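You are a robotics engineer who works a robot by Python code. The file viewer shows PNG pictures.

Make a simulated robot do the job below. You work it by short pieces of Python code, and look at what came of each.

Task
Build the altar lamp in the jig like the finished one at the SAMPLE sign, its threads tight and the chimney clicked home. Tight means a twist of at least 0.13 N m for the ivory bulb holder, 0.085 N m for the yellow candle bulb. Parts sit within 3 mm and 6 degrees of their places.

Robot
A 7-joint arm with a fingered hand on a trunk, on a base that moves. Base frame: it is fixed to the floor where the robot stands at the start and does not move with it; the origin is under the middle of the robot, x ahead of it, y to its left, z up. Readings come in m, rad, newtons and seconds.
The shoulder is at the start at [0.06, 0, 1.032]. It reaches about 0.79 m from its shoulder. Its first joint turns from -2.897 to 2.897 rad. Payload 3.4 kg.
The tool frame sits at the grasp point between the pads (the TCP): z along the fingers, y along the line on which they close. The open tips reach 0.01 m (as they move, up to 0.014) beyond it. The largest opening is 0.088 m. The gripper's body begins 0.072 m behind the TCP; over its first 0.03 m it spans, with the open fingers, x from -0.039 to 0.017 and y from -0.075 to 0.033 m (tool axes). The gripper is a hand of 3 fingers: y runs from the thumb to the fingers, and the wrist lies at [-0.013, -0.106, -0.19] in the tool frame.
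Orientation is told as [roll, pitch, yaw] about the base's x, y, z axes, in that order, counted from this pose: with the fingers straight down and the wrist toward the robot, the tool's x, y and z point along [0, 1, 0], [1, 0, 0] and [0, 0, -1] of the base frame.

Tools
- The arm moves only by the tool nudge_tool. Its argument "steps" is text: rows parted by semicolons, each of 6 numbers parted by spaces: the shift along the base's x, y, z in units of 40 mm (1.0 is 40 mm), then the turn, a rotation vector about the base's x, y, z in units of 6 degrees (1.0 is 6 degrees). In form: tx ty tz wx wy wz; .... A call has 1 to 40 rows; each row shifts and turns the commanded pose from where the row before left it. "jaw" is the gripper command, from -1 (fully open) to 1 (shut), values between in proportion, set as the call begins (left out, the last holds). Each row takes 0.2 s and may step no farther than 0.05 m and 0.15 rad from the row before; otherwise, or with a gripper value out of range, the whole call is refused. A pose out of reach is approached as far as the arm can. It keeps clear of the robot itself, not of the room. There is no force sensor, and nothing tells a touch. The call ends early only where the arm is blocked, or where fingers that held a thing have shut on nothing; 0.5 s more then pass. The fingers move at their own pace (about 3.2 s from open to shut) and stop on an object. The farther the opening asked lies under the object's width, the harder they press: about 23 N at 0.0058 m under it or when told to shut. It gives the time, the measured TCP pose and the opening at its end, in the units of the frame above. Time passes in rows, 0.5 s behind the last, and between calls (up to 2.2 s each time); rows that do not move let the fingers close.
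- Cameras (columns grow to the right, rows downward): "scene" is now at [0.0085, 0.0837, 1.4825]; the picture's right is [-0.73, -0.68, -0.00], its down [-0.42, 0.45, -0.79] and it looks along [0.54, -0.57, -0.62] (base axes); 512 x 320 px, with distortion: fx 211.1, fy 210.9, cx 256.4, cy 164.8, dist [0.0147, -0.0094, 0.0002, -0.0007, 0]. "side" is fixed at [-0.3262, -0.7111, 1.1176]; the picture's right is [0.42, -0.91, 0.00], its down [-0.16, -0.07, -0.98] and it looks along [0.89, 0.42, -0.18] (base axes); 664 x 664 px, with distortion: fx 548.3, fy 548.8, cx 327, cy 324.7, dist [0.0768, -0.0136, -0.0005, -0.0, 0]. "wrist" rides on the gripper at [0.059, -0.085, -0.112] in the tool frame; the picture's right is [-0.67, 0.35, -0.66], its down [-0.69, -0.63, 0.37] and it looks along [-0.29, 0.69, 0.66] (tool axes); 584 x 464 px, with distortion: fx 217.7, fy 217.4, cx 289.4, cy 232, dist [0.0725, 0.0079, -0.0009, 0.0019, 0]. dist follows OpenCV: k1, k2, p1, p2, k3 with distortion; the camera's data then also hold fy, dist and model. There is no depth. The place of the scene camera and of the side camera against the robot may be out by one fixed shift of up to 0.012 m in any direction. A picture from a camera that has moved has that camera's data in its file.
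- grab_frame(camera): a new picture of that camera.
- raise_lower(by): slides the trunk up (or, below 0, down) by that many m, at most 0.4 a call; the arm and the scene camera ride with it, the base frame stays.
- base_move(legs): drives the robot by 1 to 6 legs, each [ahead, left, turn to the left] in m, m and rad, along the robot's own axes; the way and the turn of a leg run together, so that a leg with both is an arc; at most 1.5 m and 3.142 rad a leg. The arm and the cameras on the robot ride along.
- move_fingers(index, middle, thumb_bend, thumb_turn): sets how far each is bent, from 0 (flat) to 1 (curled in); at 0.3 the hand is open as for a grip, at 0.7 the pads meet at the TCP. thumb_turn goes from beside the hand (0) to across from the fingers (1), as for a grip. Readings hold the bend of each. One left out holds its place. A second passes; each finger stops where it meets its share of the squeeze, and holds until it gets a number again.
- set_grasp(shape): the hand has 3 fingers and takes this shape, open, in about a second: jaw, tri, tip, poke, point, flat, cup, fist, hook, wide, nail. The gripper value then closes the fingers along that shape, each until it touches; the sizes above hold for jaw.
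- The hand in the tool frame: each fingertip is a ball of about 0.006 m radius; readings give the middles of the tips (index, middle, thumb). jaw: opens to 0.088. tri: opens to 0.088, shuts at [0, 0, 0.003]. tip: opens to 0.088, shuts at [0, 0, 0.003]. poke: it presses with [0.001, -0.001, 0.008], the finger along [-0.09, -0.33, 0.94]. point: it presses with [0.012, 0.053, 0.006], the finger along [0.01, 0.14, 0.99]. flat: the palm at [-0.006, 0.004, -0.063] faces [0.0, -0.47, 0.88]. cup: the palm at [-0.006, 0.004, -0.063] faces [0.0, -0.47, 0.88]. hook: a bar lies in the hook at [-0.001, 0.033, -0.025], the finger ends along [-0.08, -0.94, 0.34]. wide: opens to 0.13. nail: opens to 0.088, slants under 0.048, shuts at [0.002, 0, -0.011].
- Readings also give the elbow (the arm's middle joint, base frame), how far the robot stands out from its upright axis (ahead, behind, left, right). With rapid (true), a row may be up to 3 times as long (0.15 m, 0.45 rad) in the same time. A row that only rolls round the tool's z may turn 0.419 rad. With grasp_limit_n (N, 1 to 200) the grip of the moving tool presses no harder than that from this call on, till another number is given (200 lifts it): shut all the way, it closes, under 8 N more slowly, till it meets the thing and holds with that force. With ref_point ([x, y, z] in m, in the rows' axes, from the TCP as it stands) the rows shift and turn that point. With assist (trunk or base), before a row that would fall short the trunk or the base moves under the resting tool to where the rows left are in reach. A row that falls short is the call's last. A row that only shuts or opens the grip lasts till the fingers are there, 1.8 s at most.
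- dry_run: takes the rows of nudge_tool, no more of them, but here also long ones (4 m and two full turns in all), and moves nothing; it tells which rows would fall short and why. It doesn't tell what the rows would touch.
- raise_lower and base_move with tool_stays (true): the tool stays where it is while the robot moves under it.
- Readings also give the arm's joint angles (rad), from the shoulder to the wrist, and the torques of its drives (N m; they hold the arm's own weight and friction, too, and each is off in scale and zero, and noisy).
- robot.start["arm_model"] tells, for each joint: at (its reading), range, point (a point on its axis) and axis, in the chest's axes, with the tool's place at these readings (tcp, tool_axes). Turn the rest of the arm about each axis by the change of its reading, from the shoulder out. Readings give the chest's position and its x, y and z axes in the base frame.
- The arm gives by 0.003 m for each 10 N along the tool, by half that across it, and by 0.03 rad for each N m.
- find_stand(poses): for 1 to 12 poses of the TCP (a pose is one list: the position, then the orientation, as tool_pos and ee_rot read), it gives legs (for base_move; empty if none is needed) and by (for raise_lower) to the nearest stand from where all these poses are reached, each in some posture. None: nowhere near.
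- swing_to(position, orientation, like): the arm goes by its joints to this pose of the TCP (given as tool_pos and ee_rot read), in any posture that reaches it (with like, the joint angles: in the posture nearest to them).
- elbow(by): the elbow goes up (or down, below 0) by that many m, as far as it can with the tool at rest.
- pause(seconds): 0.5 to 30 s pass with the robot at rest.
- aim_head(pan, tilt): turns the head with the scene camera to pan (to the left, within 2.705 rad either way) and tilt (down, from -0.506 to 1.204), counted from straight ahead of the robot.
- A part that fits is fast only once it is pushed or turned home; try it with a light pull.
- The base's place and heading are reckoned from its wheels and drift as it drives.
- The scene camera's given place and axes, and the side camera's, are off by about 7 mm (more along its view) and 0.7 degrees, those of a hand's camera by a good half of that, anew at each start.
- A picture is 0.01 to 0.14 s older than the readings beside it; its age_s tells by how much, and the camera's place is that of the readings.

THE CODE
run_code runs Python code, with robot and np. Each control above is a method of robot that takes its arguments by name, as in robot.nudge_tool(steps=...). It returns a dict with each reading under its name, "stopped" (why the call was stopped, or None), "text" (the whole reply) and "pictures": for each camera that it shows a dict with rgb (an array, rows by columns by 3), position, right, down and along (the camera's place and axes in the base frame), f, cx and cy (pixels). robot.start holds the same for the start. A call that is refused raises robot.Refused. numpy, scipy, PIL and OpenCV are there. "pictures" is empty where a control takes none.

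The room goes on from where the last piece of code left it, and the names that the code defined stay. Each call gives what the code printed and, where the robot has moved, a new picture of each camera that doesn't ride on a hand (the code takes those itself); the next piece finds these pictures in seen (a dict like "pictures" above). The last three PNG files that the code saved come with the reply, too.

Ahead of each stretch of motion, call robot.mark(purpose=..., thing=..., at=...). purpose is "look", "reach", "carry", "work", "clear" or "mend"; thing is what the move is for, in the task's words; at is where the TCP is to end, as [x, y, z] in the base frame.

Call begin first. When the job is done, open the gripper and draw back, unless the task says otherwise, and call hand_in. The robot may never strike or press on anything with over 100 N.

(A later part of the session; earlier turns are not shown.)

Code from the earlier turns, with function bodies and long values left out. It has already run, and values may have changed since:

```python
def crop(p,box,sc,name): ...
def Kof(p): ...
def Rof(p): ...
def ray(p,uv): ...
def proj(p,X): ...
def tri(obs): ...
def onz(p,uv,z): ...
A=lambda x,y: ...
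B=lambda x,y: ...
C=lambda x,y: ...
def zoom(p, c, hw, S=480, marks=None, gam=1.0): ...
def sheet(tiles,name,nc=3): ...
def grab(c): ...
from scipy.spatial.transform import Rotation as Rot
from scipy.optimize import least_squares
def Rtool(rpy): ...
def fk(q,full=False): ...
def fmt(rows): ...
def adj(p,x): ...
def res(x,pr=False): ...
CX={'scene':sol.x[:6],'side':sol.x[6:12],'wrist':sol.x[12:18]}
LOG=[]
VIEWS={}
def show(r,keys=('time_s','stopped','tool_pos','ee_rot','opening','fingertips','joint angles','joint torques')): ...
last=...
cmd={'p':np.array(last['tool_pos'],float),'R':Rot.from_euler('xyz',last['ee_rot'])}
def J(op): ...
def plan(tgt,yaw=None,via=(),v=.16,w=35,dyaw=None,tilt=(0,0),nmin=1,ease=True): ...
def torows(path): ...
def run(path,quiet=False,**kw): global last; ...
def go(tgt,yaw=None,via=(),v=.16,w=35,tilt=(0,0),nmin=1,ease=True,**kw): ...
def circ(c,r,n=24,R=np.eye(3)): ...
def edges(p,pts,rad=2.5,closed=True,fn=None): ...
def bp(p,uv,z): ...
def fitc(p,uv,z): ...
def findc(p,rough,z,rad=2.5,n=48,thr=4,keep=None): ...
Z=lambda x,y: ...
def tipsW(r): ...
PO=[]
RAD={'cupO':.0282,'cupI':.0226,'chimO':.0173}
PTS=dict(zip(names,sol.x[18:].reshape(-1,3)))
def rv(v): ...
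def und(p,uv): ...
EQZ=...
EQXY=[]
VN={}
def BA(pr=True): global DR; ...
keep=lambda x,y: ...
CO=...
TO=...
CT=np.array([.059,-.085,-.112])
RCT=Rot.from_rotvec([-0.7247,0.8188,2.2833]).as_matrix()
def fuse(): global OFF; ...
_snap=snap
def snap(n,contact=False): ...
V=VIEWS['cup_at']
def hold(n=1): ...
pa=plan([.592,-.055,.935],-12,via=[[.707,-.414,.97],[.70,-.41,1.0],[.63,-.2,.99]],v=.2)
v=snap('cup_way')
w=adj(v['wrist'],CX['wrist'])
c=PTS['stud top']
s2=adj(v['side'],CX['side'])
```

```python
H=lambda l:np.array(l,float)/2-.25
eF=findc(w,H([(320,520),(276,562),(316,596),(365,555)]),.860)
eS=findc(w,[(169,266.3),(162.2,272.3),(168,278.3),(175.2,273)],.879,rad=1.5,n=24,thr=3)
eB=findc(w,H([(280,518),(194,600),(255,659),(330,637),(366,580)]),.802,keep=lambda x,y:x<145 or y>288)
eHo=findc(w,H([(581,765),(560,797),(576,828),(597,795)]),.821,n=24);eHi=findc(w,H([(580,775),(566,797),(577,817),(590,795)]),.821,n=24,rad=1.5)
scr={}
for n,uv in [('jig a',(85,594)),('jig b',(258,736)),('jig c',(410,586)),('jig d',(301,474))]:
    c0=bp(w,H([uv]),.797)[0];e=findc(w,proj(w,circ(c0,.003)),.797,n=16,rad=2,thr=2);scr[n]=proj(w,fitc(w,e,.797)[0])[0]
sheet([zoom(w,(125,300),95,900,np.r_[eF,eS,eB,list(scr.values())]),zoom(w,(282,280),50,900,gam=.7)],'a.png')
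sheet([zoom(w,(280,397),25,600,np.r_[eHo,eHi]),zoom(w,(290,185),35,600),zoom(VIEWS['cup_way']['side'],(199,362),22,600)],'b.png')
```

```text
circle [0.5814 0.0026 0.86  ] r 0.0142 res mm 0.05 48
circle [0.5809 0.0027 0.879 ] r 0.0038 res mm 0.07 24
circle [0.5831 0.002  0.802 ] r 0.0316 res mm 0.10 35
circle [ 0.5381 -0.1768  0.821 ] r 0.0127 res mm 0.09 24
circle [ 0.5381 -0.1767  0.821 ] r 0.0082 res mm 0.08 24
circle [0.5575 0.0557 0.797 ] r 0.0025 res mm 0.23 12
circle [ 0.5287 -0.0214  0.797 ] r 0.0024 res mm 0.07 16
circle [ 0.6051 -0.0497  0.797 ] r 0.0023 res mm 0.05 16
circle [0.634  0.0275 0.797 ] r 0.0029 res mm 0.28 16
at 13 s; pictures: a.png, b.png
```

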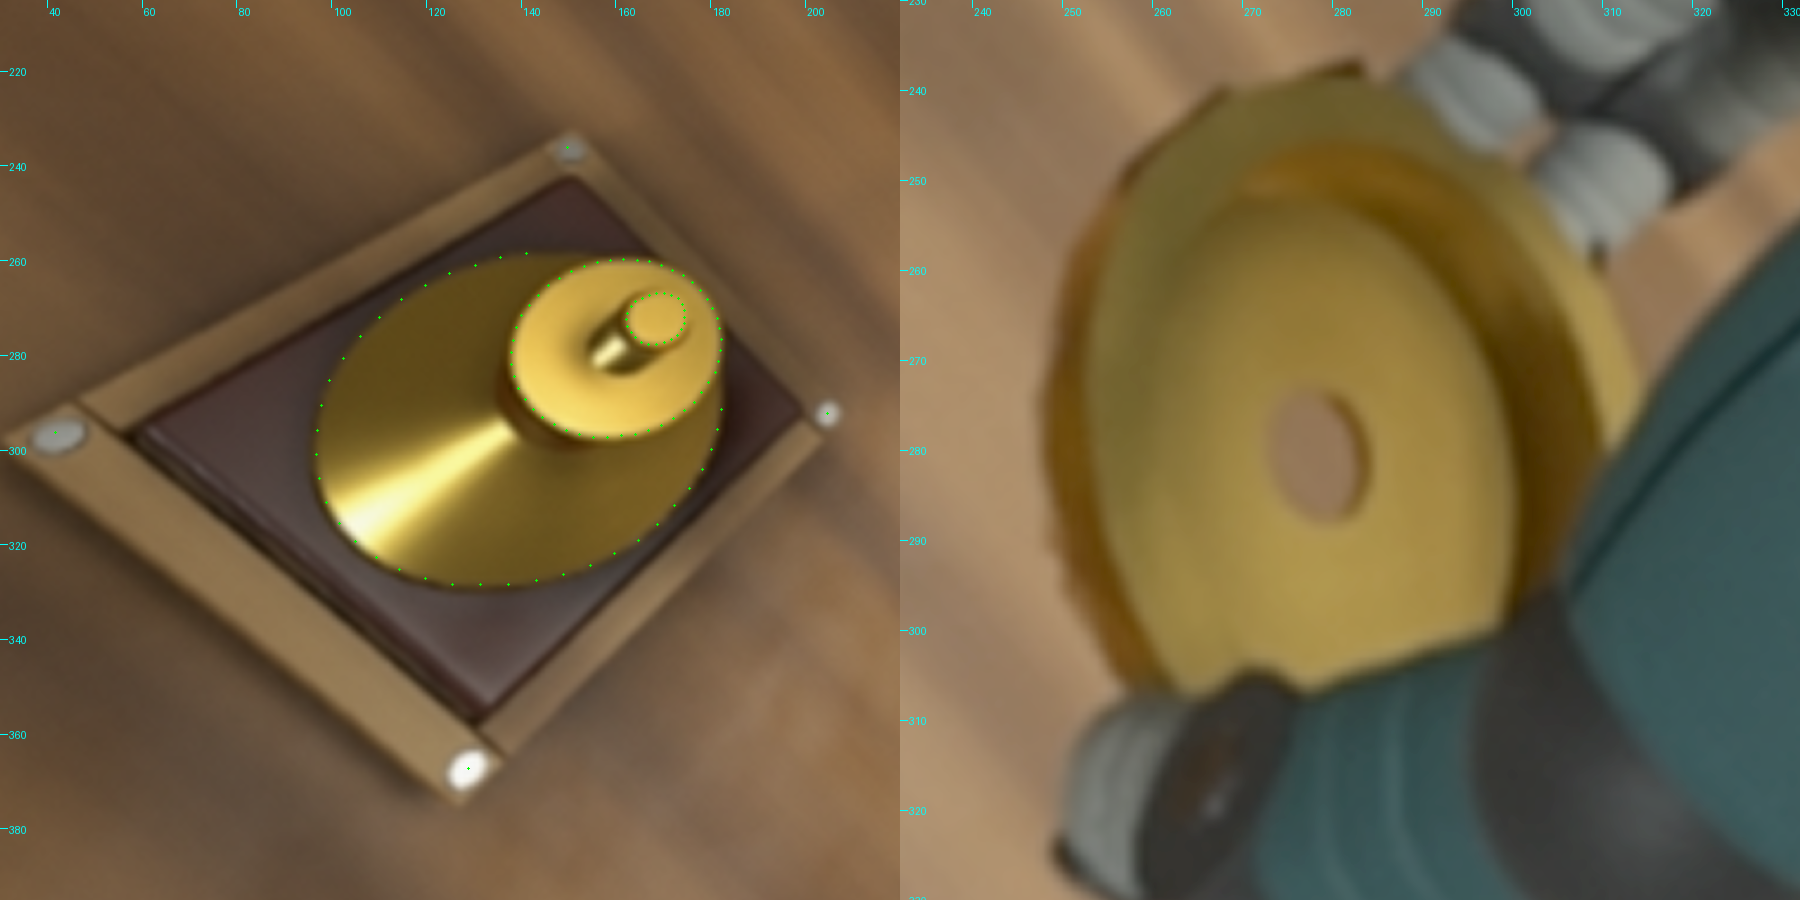

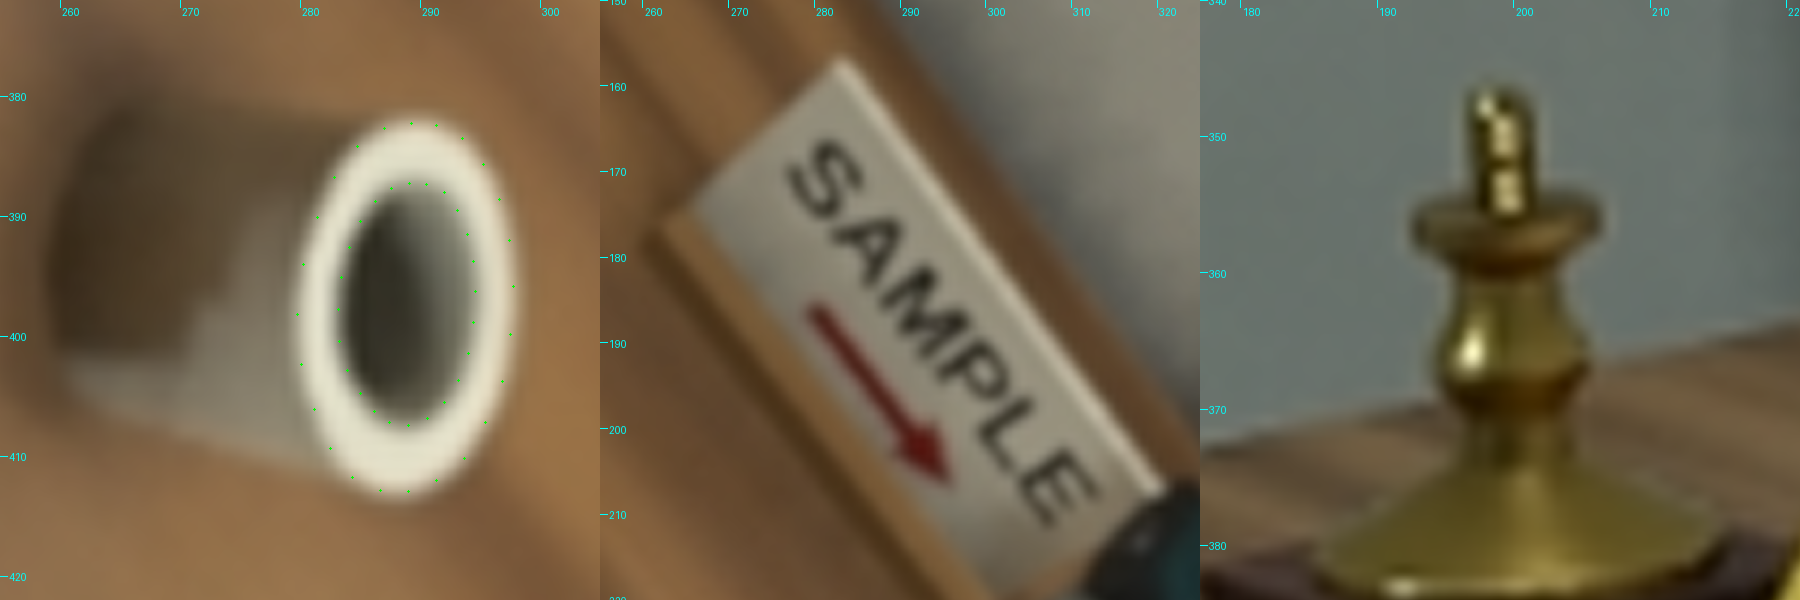

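```python
PTS['flange']=np.array([.5812,.0026,.860]);PTS['jig d']=np.array([.634,.0275,.797]);RAD.update(flange=.0142,stud=.0038,holO=.0127,holI=.0082)
EQXY.append(('flange','stud top'));EQZ.append(('jig d','jig b'))
CO+=[('cup_way','wrist','flange','flange',eF),('cup_way','wrist','stud top','stud',eS),('cup_way','wrist','holder top','holO',eHo),('cup_way','wrist','holder top','holI',eHi)]
scr['jig a']=(42.8,296.9);scr['jig d']=(150.2,236.8)
for n in scr: PO.append(('cup_way','wrist',n,tuple(scr[n]),.3))
PO+=[('cup_way','wrist','sign tl',(283,156.4),.5),('cup_way','wrist','arrow',(296.2,207),.5),('start','side','flange',(199.4,355.5),.3)]
TO+=[('cup_way','side',2,(211,324.3),.5)]
BA()
def fitheld(p,circs,x0,rads=(4,2,1.5),thr=3,prior=.2):
    """circs: (dz, r, n, keep); x = centre xyz and tilt rx, ry"""
    x=np.array(x0,float)
    for rad in rads:
        R=rv(np.r_[x[3:5],0]);Es=[]
        for dz,r,n,keep in circs:
            e,st=edges(p,proj(p,circ(x[:3]+R[:,2]*dz,r,n,R)),rad);ok=(st>thr)&np.array([keep(*a) for a in e]);Es.append(e[ok])
        ds=[np.c_[und(p,e),np.ones(len(e))]@Rof(p).T for e in Es];o=p['position']
        def f(x):
            nz=rv(np.r_[x[3:5],0])[:,2];out=[]
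            for (dz,r,_,_),d in zip(circs,ds):
                c=x[:3]+nz*dz;k=((c-o)@nz)/(d@nz);out.append((np.linalg.norm(o+d*k[:,None]-c,axis=1)-r)/k*p['f']/.3)
            return np.r_[np.concatenate(out),(x[3:5]-x0[3:5])/prior]
        so=least_squares(f,x,loss='soft_l1',x_scale=.01);x=so.x
    print('held',x[:3],'tilt deg',np.degrees(x[3:5]),'sd',np.sqrt(np.diag(np.linalg.inv(so.jac.T@so.jac))),'res px',np.median(np.abs(so.fun))*.3)
    return x,np.concatenate(Es)
def cam(a,c='wrist'):
    V=VIEWS[a];p=adj(V[c],CX[c])
    if c=='wrist' and a in VN:
        R=rv(VN[a][3:]);p['position']=R@(p['position']-V['p'])+V['p']+VN[a][:3];p['right'],p['down'],p['along']=(R@Rof(p)).T
    return p
def tcp(a): return VIEWS[a]['p']+VN.get(a,np.zeros(6))[:3]
w0=cam('cup_pre');eFl=findc(w0,proj(w0,circ(PTS['cupH'],.0207)),PTS['cupH'][2],keep=lambda x,y:x>236)
w=cam('cup_way');rF=fitc(w0,eFl,PTS['cupH'][2])[1];rF=np.linalg.norm(bp(w0,eFl,PTS['cupH'][2])-PTS['cupH'],axis=1).mean();print(rF)
dzH=PTS['cupH'][2]-PTS['cup'][2]
cupC=[(0,RAD['cupO'],60,lambda x,y:(x<262 and 256<y<303) or (x>286 and y<270)),(0,RAD['cupI'],60,lambda x,y:x>270 and y<279),(dzH,rF,60,lambda x,y:x>275 and y<297),(dzH,RAD['cupH'],24,lambda x,y:True)]
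x,e=fitheld(w,cupC,np.r_[tcp('cup_way')+[-.002,-.001,.002],0.05,0.03],rads=(3,2,1.5))
R=rv(np.r_[x[3:5],0]);s2=cam('cup_way','side')
sheet([zoom(w,(282,280),50,800,e,gam=.7),zoom(s2,(226,322),22,800,np.r_[proj(s2,circ(x[:3],RAD['cupO'],36,R)),proj(s2,circ(x[:3]-R[:,2]*.012,.022,36,R))])],'a.png')
print('hole rel tcp',x[:3]+R[:,2]*dzH-tcp('cup_way'))
```

```text
big ('start', 'side', 'fan a') [1.278  0.0214]
  bigT ('cup_at', 'wrist', 1) [-1.3762  1.2361]
  bigC ('cup_at', 'wrist', 'cup', 'cupO') 0.4044503423006095
wrist [-0.0004 -0.0029 -0.0009 -0.0002 -0.0007 -0.0028] [0.0005 0.0005 0.0008 0.0018 0.0018 0.002 ] side [ 0.0045 -0.0084  0.0052 -0.0013 -0.0011  0.0077] drift [ 0.0018 -0.0026  0.0011]
  cup_at [-0.      0.0002 -0.0003 -0.0003  0.0003 -0.    ]
  cup_pre [0.0001 0.     0.0003 0.0001 0.0005 0.0003]
  cup_way [ 0.0001 -0.0003 -0.     -0.001  -0.0003  0.0004]
  stand [-0.0003  0.0001 -0.0002  0.0007  0.0001  0.    ]
  start [ 0.     -0.      0.0002  0.0004 -0.0008  0.0001]
  stud top [0.5814 0.0023 0.8773] [0.0008 0.0007 0.001 ]
  bulb tip [ 0.4848 -0.1275  0.8522] [0.0021 0.0016 0.0017]
  holder top [ 0.5383 -0.1777  0.8205] [0.0008 0.0007 0.0007]
  cup [ 0.7062 -0.4149  0.7931] [0.0006 0.0006 0.0008]
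  chim top [ 0.7401 -0.3002  0.896 ] [0.0014 0.0007 0.0011]
  jig b [ 0.5287 -0.0219  0.7963] [0.0008 0.0008 0.0009]
  jig a [0.5573 0.0547 0.7962] [0.0009 0.0009 0.001 ]
  jig c [ 0.6052 -0.0502  0.7962] [0.0009 0.0008 0.0009]
  tab fl [0.5222 0.2132 0.7782] [0.0021 0.0019 0.0018]
  cupH [ 0.7062 -0.415   0.7831] [0.0006 0.0006 0.0008]
  flange [0.5814 0.0023 0.8598] [0.0008 0.0007 0.001 ]
  jig d [0.6338 0.0266 0.7963] [0.001  0.0008 0.001 ]
{'cupO': 0.0286, 'cupI': 0.0229, 'chimO': 0.0176, 'cupH': 0.0053, 'flange': 0.0142, 'stud': 0.0038, 'holO': 0.0127, 'holI': 0.0082}
circle [ 0.7062 -0.4153  0.7831] r 0.0212 res mm 0.09 19
0.02149320594530248
held [ 0.5917 -0.0574  0.9373] tilt deg [ 1.3892 -0.0007] sd [0.0003 0.0002 0.0004 0.0042 0.0046] res px 0.1698788422490617
hole rel tcp [-0.0004 -0.0015 -0.0076]
at 13 s; pictures: a.png
```

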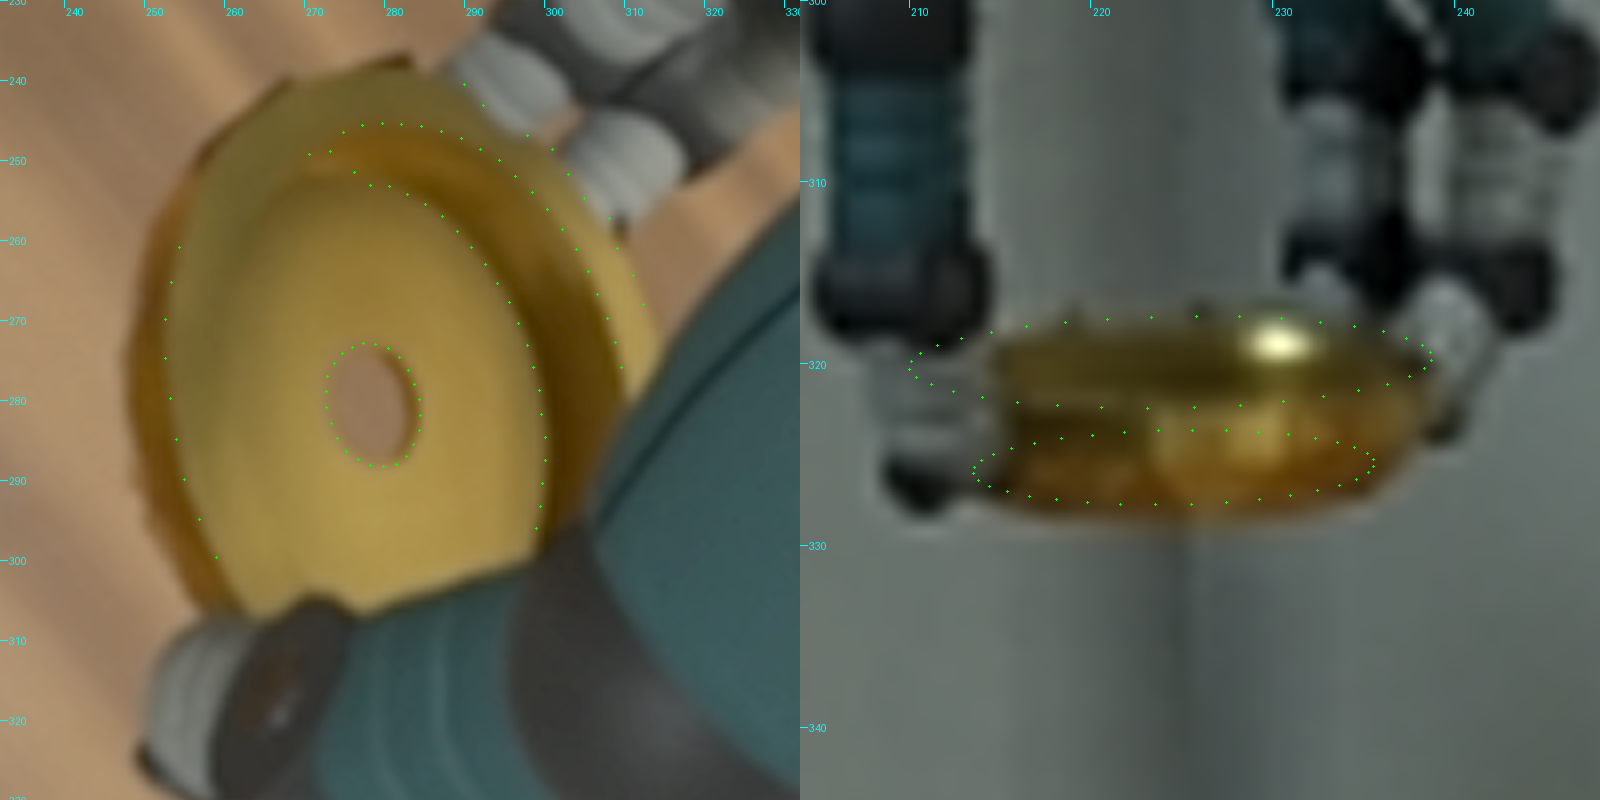

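```python
hrel=x[:3]+R[:,2]*dzH-tcp('cup_way');crel=x[:3]-tcp('cup_way');xt=x[3:5].copy()
ST=PTS['stud top'].copy()
off=tcp('cup_way')-cmd['p'];print(off)
T=np.r_[ST[:2]-hrel[:2],.8895]-off
go(T,-12,via=[[T[0],T[1],.925]],v=.08)
v=snap('cup_over');w=cam('cup_over');s2=cam('cup_over','side')
x,e=fitheld(w,cupC,np.r_[tcp('cup_over')+crel,xt],rads=(2,1.5));R=rv(np.r_[x[3:5],0]);print('hole-stud',x[:3]+R[:,2]*dzH-ST)
sheet([zoom(w,(278,281),20,600,proj(w,circ(ST,.0038)),gam=.7),zoom(w,(220,300),100,600,proj(w,[PTS['jig '+k] for k in 'abcd'])),zoom(s2,(199,345),22,600,proj(s2,circ(x[:3],RAD['cupO'],36,R)))],'a.png')
```

```text
[ 0.0001 -0.0006 -0.0001]
t 15.2 stop None pos [0.5814, 0.0045, 0.89] yaw -12.0 err mm [-0.3  0.1  0.4] mrad [ 3.  4. -3.] open 0.0483 tq [0.34, -5.72, -3.31, -4.23, 0.0, -0.56, 0.02]
cup_over fused [0.5818 0.0043 0.8899] tool-cmd [-0.3  0.1  0.4] cam-cmd [ 0.   0.4 -0. ] OFF [ 0.2 -0.4  0.3]
held [0.5814 0.0024 0.8922] tilt deg [ 1.3305 -0.072 ] sd [0.0003 0.0002 0.0004 0.0041 0.0042] res px 0.15453866144376804
hole-stud [0.     0.0004 0.0049]
at 15 s; pictures: scene, side, a.png
```

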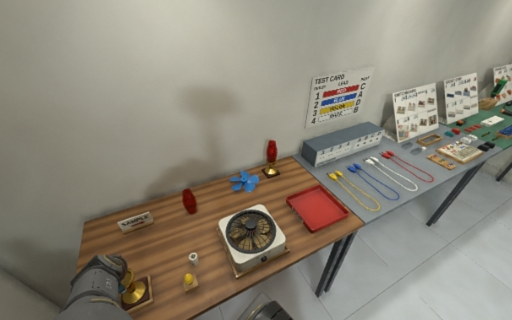

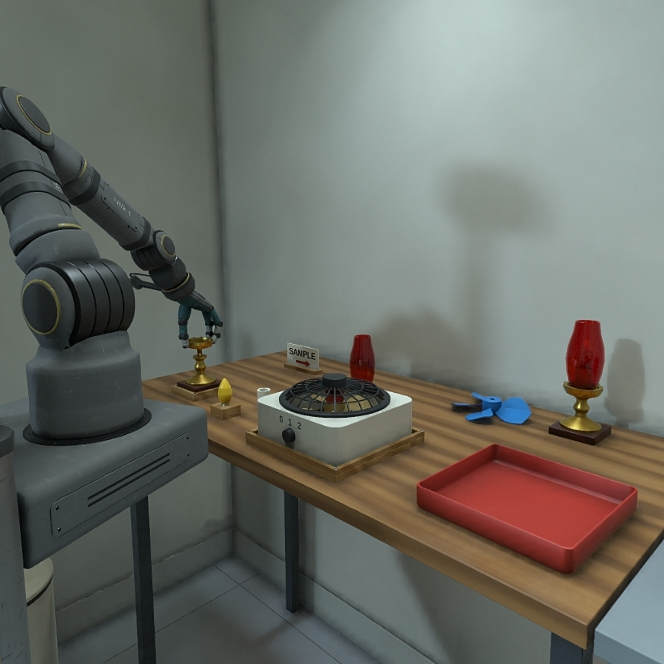

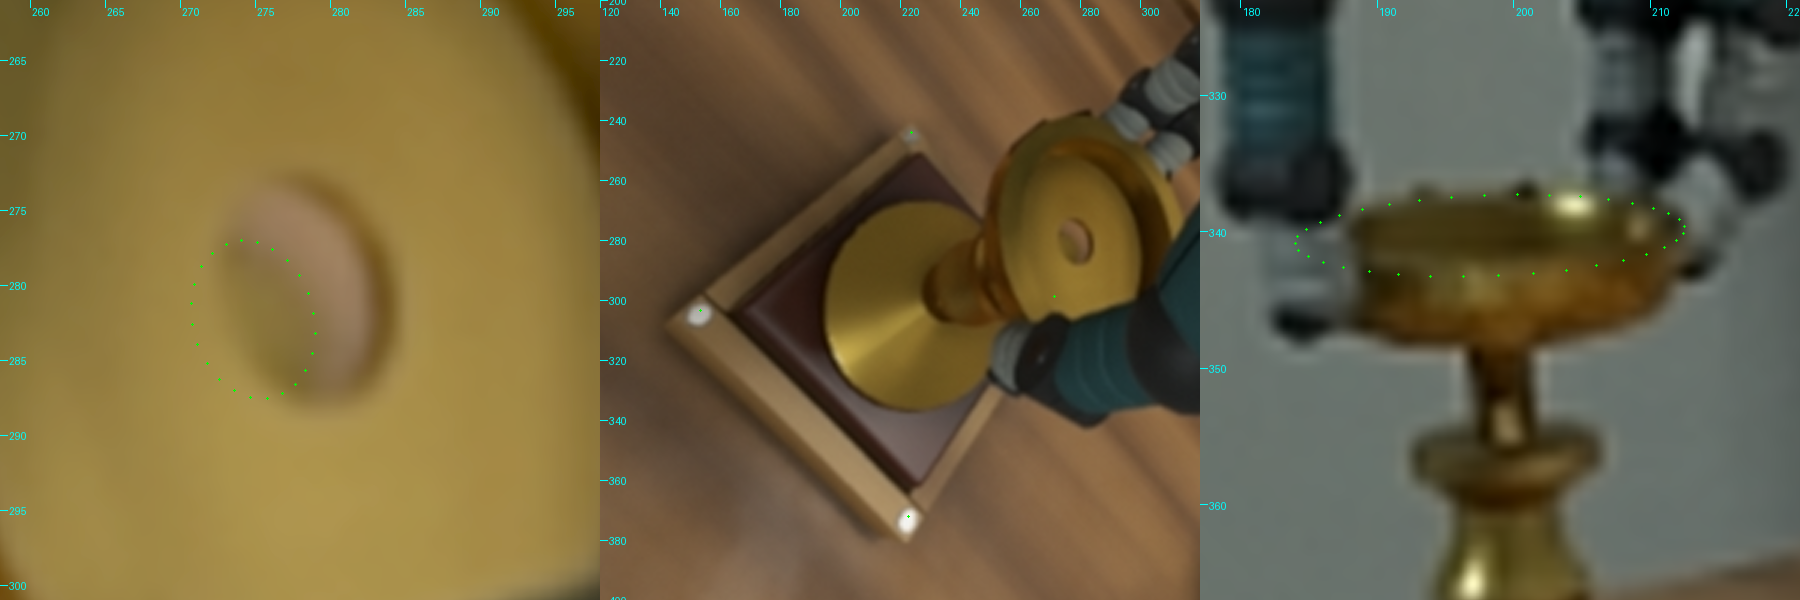

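```python
go(cmd['p']+[0,-.0003,-.0188],v=.025)
v=snap('cup_on',contact=True);w=cam('cup_on');s2=cam('cup_on','side')
x,e=fitheld(w,cupC[:3],np.r_[tcp('cup_on')+crel,xt],rads=(2,1.5));R=rv(np.r_[x[3:5],0]);print('cup rel',x[:3]-tcp('cup_on'),crel)
sheet([zoom(w,(278,281),45,600,proj(w,circ(ST,.0038)),gam=.7),zoom(w,(220,300),100,600,proj(w,[PTS['jig '+k] for k in 'abcd'])),zoom(s2,(199,350),22,600,proj(s2,circ(x[:3],RAD['cupO'],36,R)))],'a.png')
```

```text
t 16.8 stop None pos [0.5824, 0.0036, 0.8705] yaw -12.0 err mm [ 0.7 -0.5 -0.3] mrad [ 3.  4. -3.] open 0.0478 tq [1.09, -6.22, -3.74, -4.02, -0.1, -0.69, 0.01]
cup_on fused [0.5824 0.0038 0.8709] tool-cmd [ 0.7 -0.5 -0.3] cam-cmd [ 0.7 -0.2  0.4] OFF [ 0.2 -0.4  0.3]
held [0.5818 0.0016 0.873 ] tilt deg [ 2.1373 -0.211 ] sd [0.0005 0.0004 0.0006 0.0055 0.0048] res px 0.14432354028428146
cup rel [-0.0007 -0.0022  0.0021] [-0.0004 -0.0018  0.0025]
at 17 s; pictures: scene, side, a.png
```

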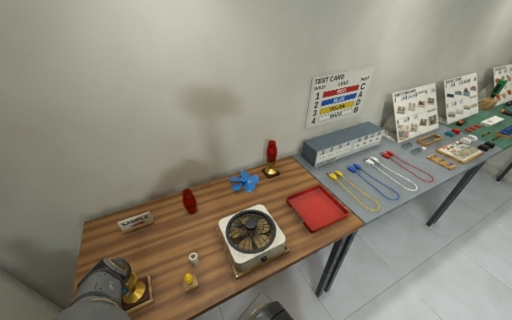

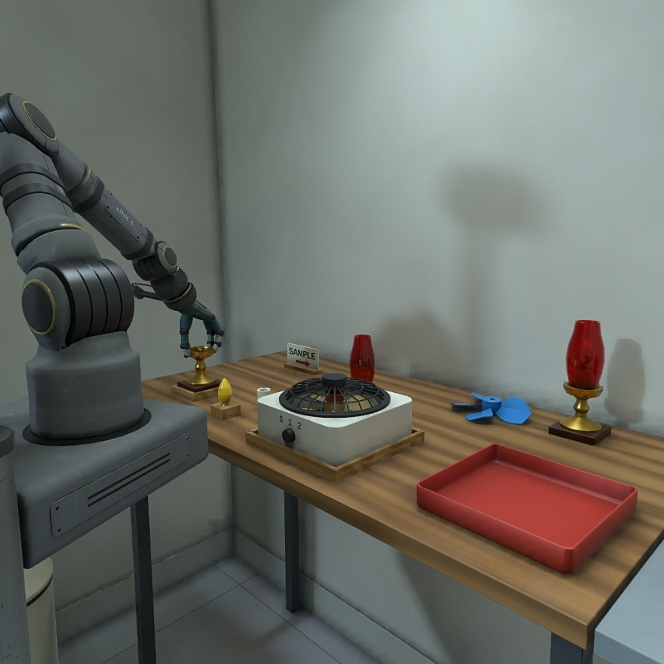

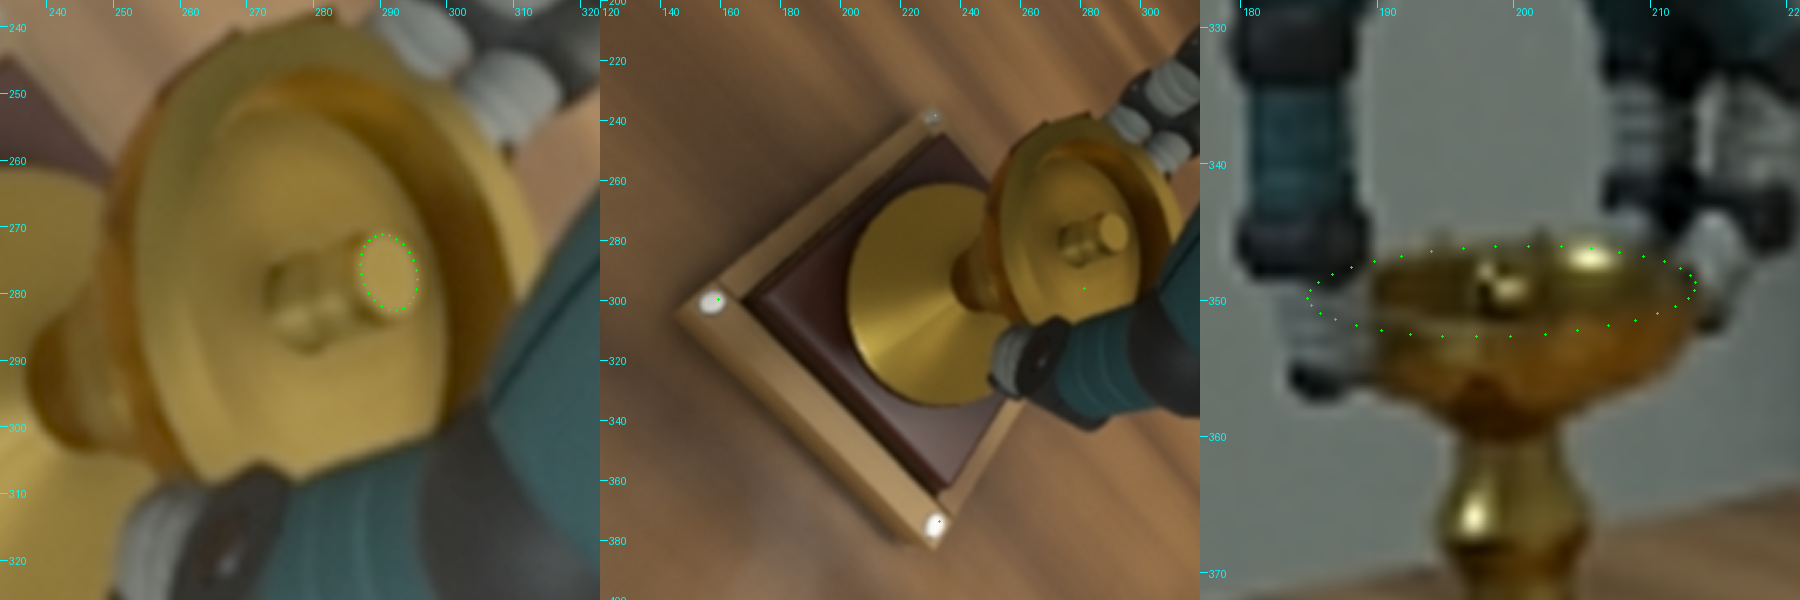

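```python
def screws(a,ks):
    w=cam(a)
    for k in ks:
        P=PTS['jig '+k];u=proj(w,P)[0];rgb=w['rgb'].astype(float)
        for it in range(3):
            yy,xx=np.mgrid[int(u[1])-9:int(u[1])+10,int(u[0])-9:int(u[0])+10];pt=rgb[yy,xx]
            m=np.clip((pt[...,2]/(pt[...,0]+1)-.7)/.15,0,1)*((xx-u[0])**2+(yy-u[1])**2<49)*(pt[...,2]>45)
            u=np.array([(m*xx).sum(),(m*yy).sum()])/m.sum()
        print(a,k,u-proj(w,P)[0]);PO.append((a,'wrist','jig '+k,tuple(u),.3))
screws('cup_over','abd');screws('cup_on','abd')
CO.append(('cup_on','wrist','stud top','stud',findc(w,proj(w,circ(ST,.0038)),ST[2],rad=1.5,n=24,thr=2)))
robot.mark(purpose='clear',thing='brass chimney cup',at=[.582,.004,.90])
run(hold(1),jaw=J(.074))
v=snap('cup_free');w=cam('cup_free');t1=zoom(w,(278,281),45,600,gam=.7)
robot.mark(purpose='reach',thing='ivory bulb holder',at=[.537,-.177,.811])
pa=plan([.537,-.177,.875],75,via=[[.582,.004,.95],[.575,-.03,.94],[.537,-.177,.95]],v=.14,w=45)
r=robot.dry_run(steps=fmt(torows(pa)[0]));print(r['text']);print(np.array([np.r_[a[0],a[1]] for a in pa]))
if 'fall short' not in r['text']:
    run(pa);show(last)
    v=snap('hol_pre');w=cam('hol_pre');crop(w,(0,0,584,464),2,'b.png')
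    sheet([t1,zoom(v['side'],(199,355),22,600),zoom(w,proj(w,PTS['holder top'])[0],30,600,proj(w,circ(PTS['holder top'],.0127)))],'a.png')
```

```text
cup_over a [-0.6255  1.2727]
cup_over b [-0.5026  1.3257]
cup_over d [-0.164   1.0153]
cup_on a [-2.1495  0.7461]
cup_on b [-1.6221  1.2095]
cup_on d [-1.1903  0.5419]
circle [0.5811 0.0023 0.8773] r 0.0041 res mm 0.07 24
t 18.1 stop None pos [0.5828, 0.0033, 0.8706] yaw -12.0 err mm [ 1.1 -0.8 -0.2] mrad [ 3.  4. -3.] open 0.0745 tq [-0.06, -6.51, -3.44, -3.71, -0.02, -0.44, 0.08]
cup_free fused [0.5823 0.0036 0.8711] tool-cmd [ 1.1 -0.8 -0.2] cam-cmd [ 1.  -0.5  0.5] OFF [ 0.3 -0.4  0.3]
every row is in reach
fingertips at the last pose, as now bent (base frame): [[0.543, -0.135, 0.873], [0.556, -0.139, 0.873], [0.525, -0.22, 0.873]]
[[ 0.5817  0.0039  0.8798 -8.955 ]
 [ 0.5813  0.0017  0.8977 -2.865 ]
 [ 0.5788 -0.0097  0.9202  5.835 ]
 [ 0.5736 -0.0315  0.9323 14.535 ]
 [ 0.5676 -0.0562  0.9363 23.235 ]
 [ 0.5614 -0.0811  0.9361 31.935 ]
 [ 0.5551 -0.1059  0.9328 40.635 ]
 [ 0.549  -0.13    0.9264 49.335 ]
 [ 0.5433 -0.1526  0.9157 58.035 ]
 [ 0.5387 -0.1706  0.8982 66.735 ]
 [ 0.5372 -0.1764  0.8827 72.39  ]
 [ 0.537  -0.177   0.875  75.    ]]
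Traceback (most recent call last):
  File "code22", line 20, in <module>
    run(pa);show(last)
    ~~~^^^^
  File "code10", line 28, in run
    last=robot.nudge_tool(steps=fmt(rows),**kw)
Refused: row 3 steps farther than a row can; nothing moved
at 18 s; pictures: scene, side
```

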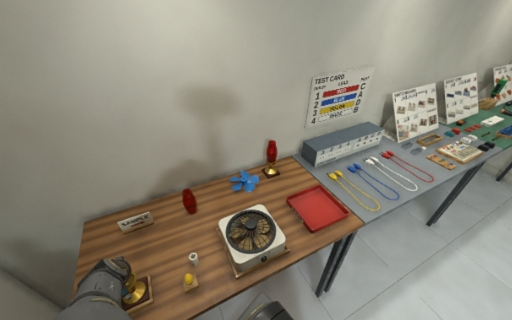

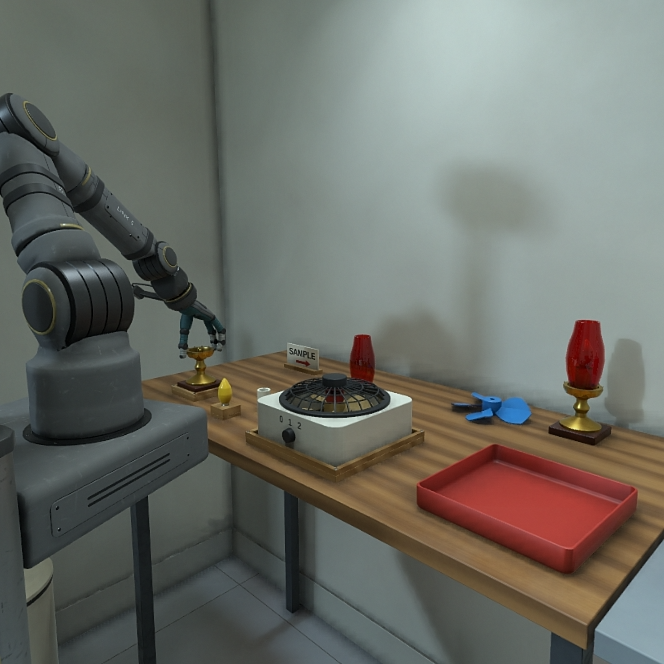

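```python
pa=plan([.537,-.177,.875],75,via=[[.582,.004,.95],[.575,-.03,.94],[.537,-.177,.95]],v=.14,w=40)
run(pa);show(last)
v=snap('hol_pre');w=cam('hol_pre');crop(w,(0,0,584,464),2,'b.png')
sheet([t1,zoom(v['side'],(199,355),22,600),zoom(w,proj(w,PTS['holder top'])[0],30,600,proj(w,circ(PTS['holder top'],.0127)))],'a.png')
```

```text
t 21.2 stop None pos [0.5366, -0.1776, 0.8755] yaw 75.0 err mm [-0.4 -0.6  0.5] mrad [-0. -4.  3.] open 0.0746 tq [0.34, -7.74, -1.82, -3.93, 0.2, 0.38, 0.02]
{'time_s': 21.2, 'stopped': None, 'tool_pos': [0.5366, -0.1776, 0.8755], 'ee_rot': [-0.004, -0.001, 1.312], 'opening': 0.0746, 'fingertips': [[0.0048, 0.0435, 0.0028], [-0.0091, 0.0431, 0.0029], [-0.0002, -0.0444, 0.0027]], 'joint angles': [-0.298, 0.522, -0.789, 1.958, 1.08, 1.258, -2.367], 'joint torques': [0.34, -7.74, -1.82, -3.93, 0.2, 0.38, 0.02]}
hol_pre fused [ 0.5372 -0.1775  0.8756] tool-cmd [-0.4 -0.6  0.5] cam-cmd [ 0.5 -0.4  1.5] OFF [ 0.3 -0.4  0.4]
at 21 s; pictures: scene, side, b.png, a.png
```

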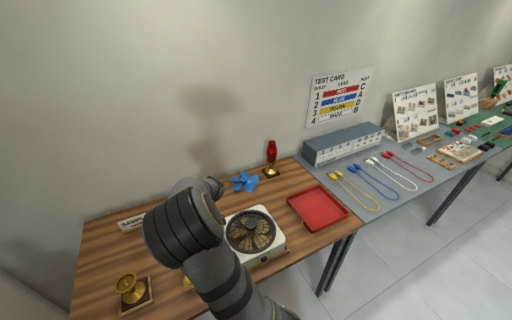

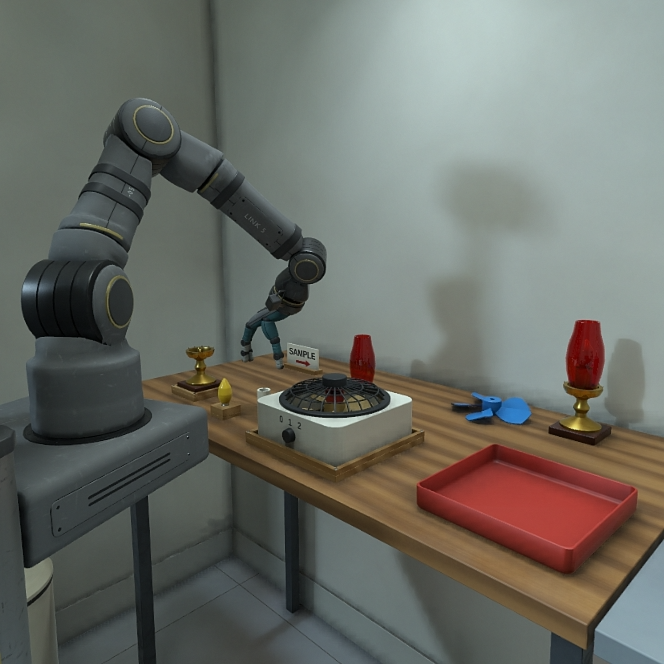

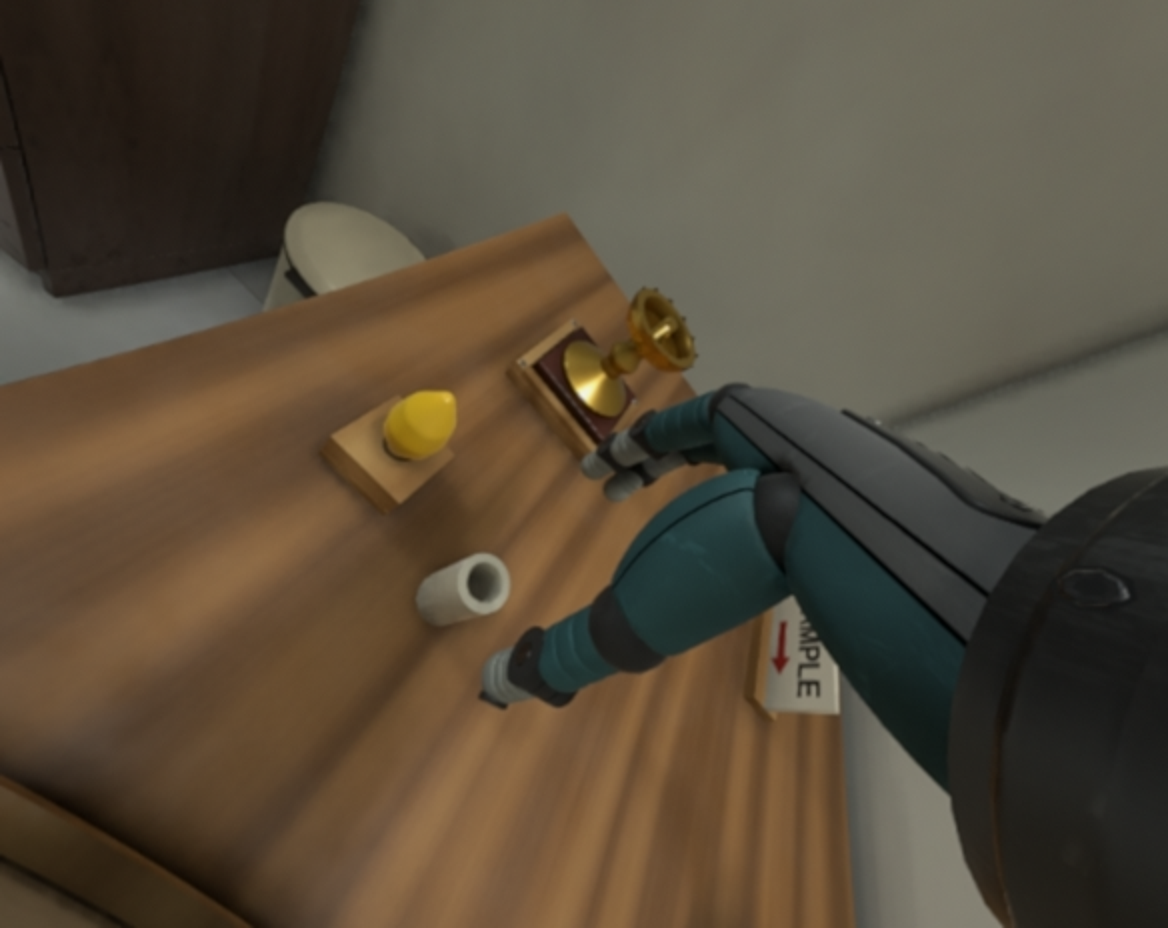

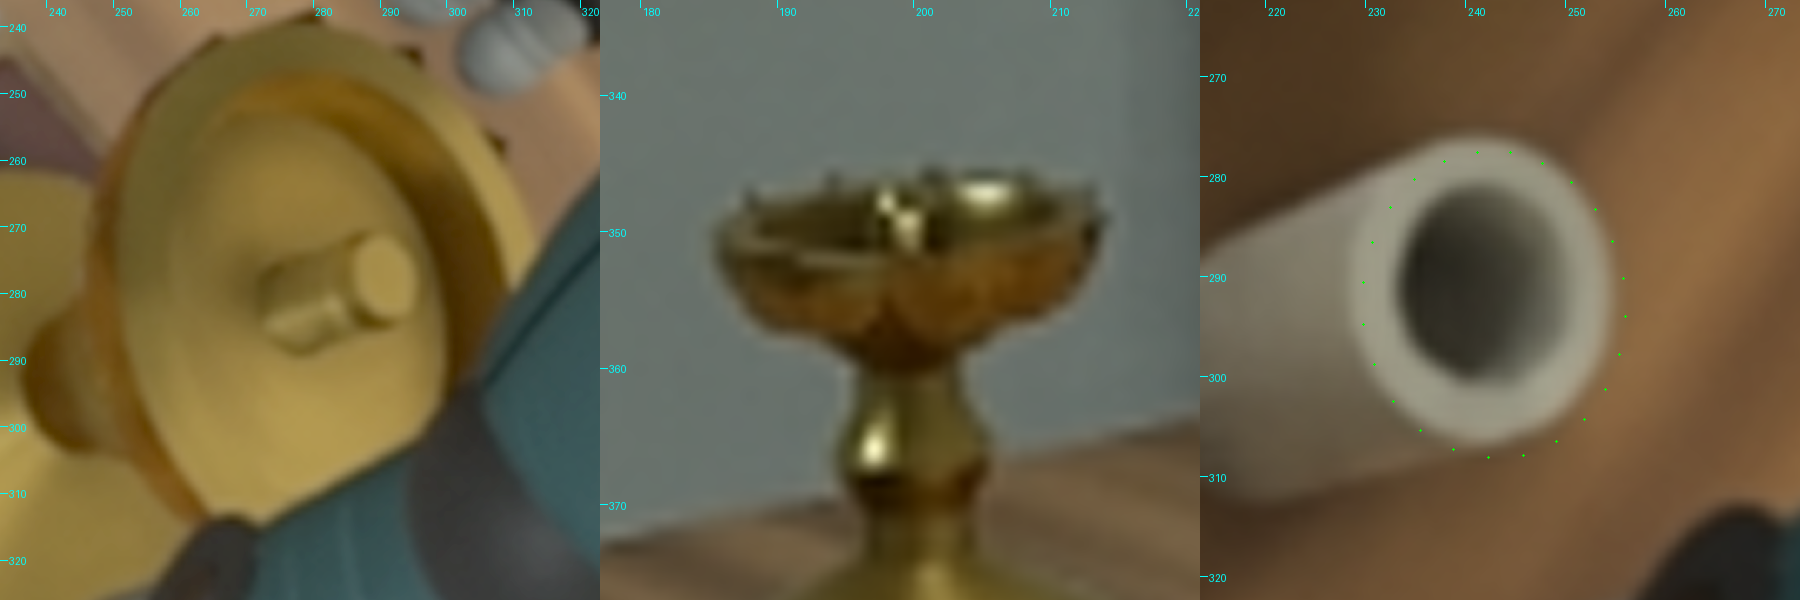

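```python
HT=PTS['holder top']
eo=findc(w,proj(w,circ(HT,.0127))+[-1.2,-1.7],HT[2],n=32,rad=1.5);ei=findc(w,proj(w,circ(HT,.0082))+[-1.2,-1.7],HT[2],n=32,rad=1.5)
CO+=[('hol_pre','wrist','holder top','holO',eo),('hol_pre','wrist','holder top','holI',ei)]
TO+=[('hol_pre','wrist',0,(296.6,234.2),1.0)]
s2=cam('hol_pre','side')
sheet([zoom(w,(275,178),22,600,proj(w,[PTS['jig '+k] for k in 'abcd'])),zoom(w,(330,165),25,600,proj(w,ST)),zoom(w,(400,335),28,600,proj(w,[PTS['arrow'],PTS['sign tr']])),zoom(w,(197,222),40,600,proj(w,PTS['bulb tip'])),zoom(s2,(263,360),25,600,proj(s2,tipsW(v['r']))),zoom(w,(232,295),30,600,proj(w,circ(HT-[0,0,.041],.0127))+[-1.2,-1.7],gam=.7)],'a.png')
```

```text
circle [ 0.5366 -0.177   0.8205] r 0.0126 res mm 0.07 31
circle [ 0.5365 -0.1769  0.8205] r 0.0082 res mm 0.10 32
at 21 s; pictures: a.png
```

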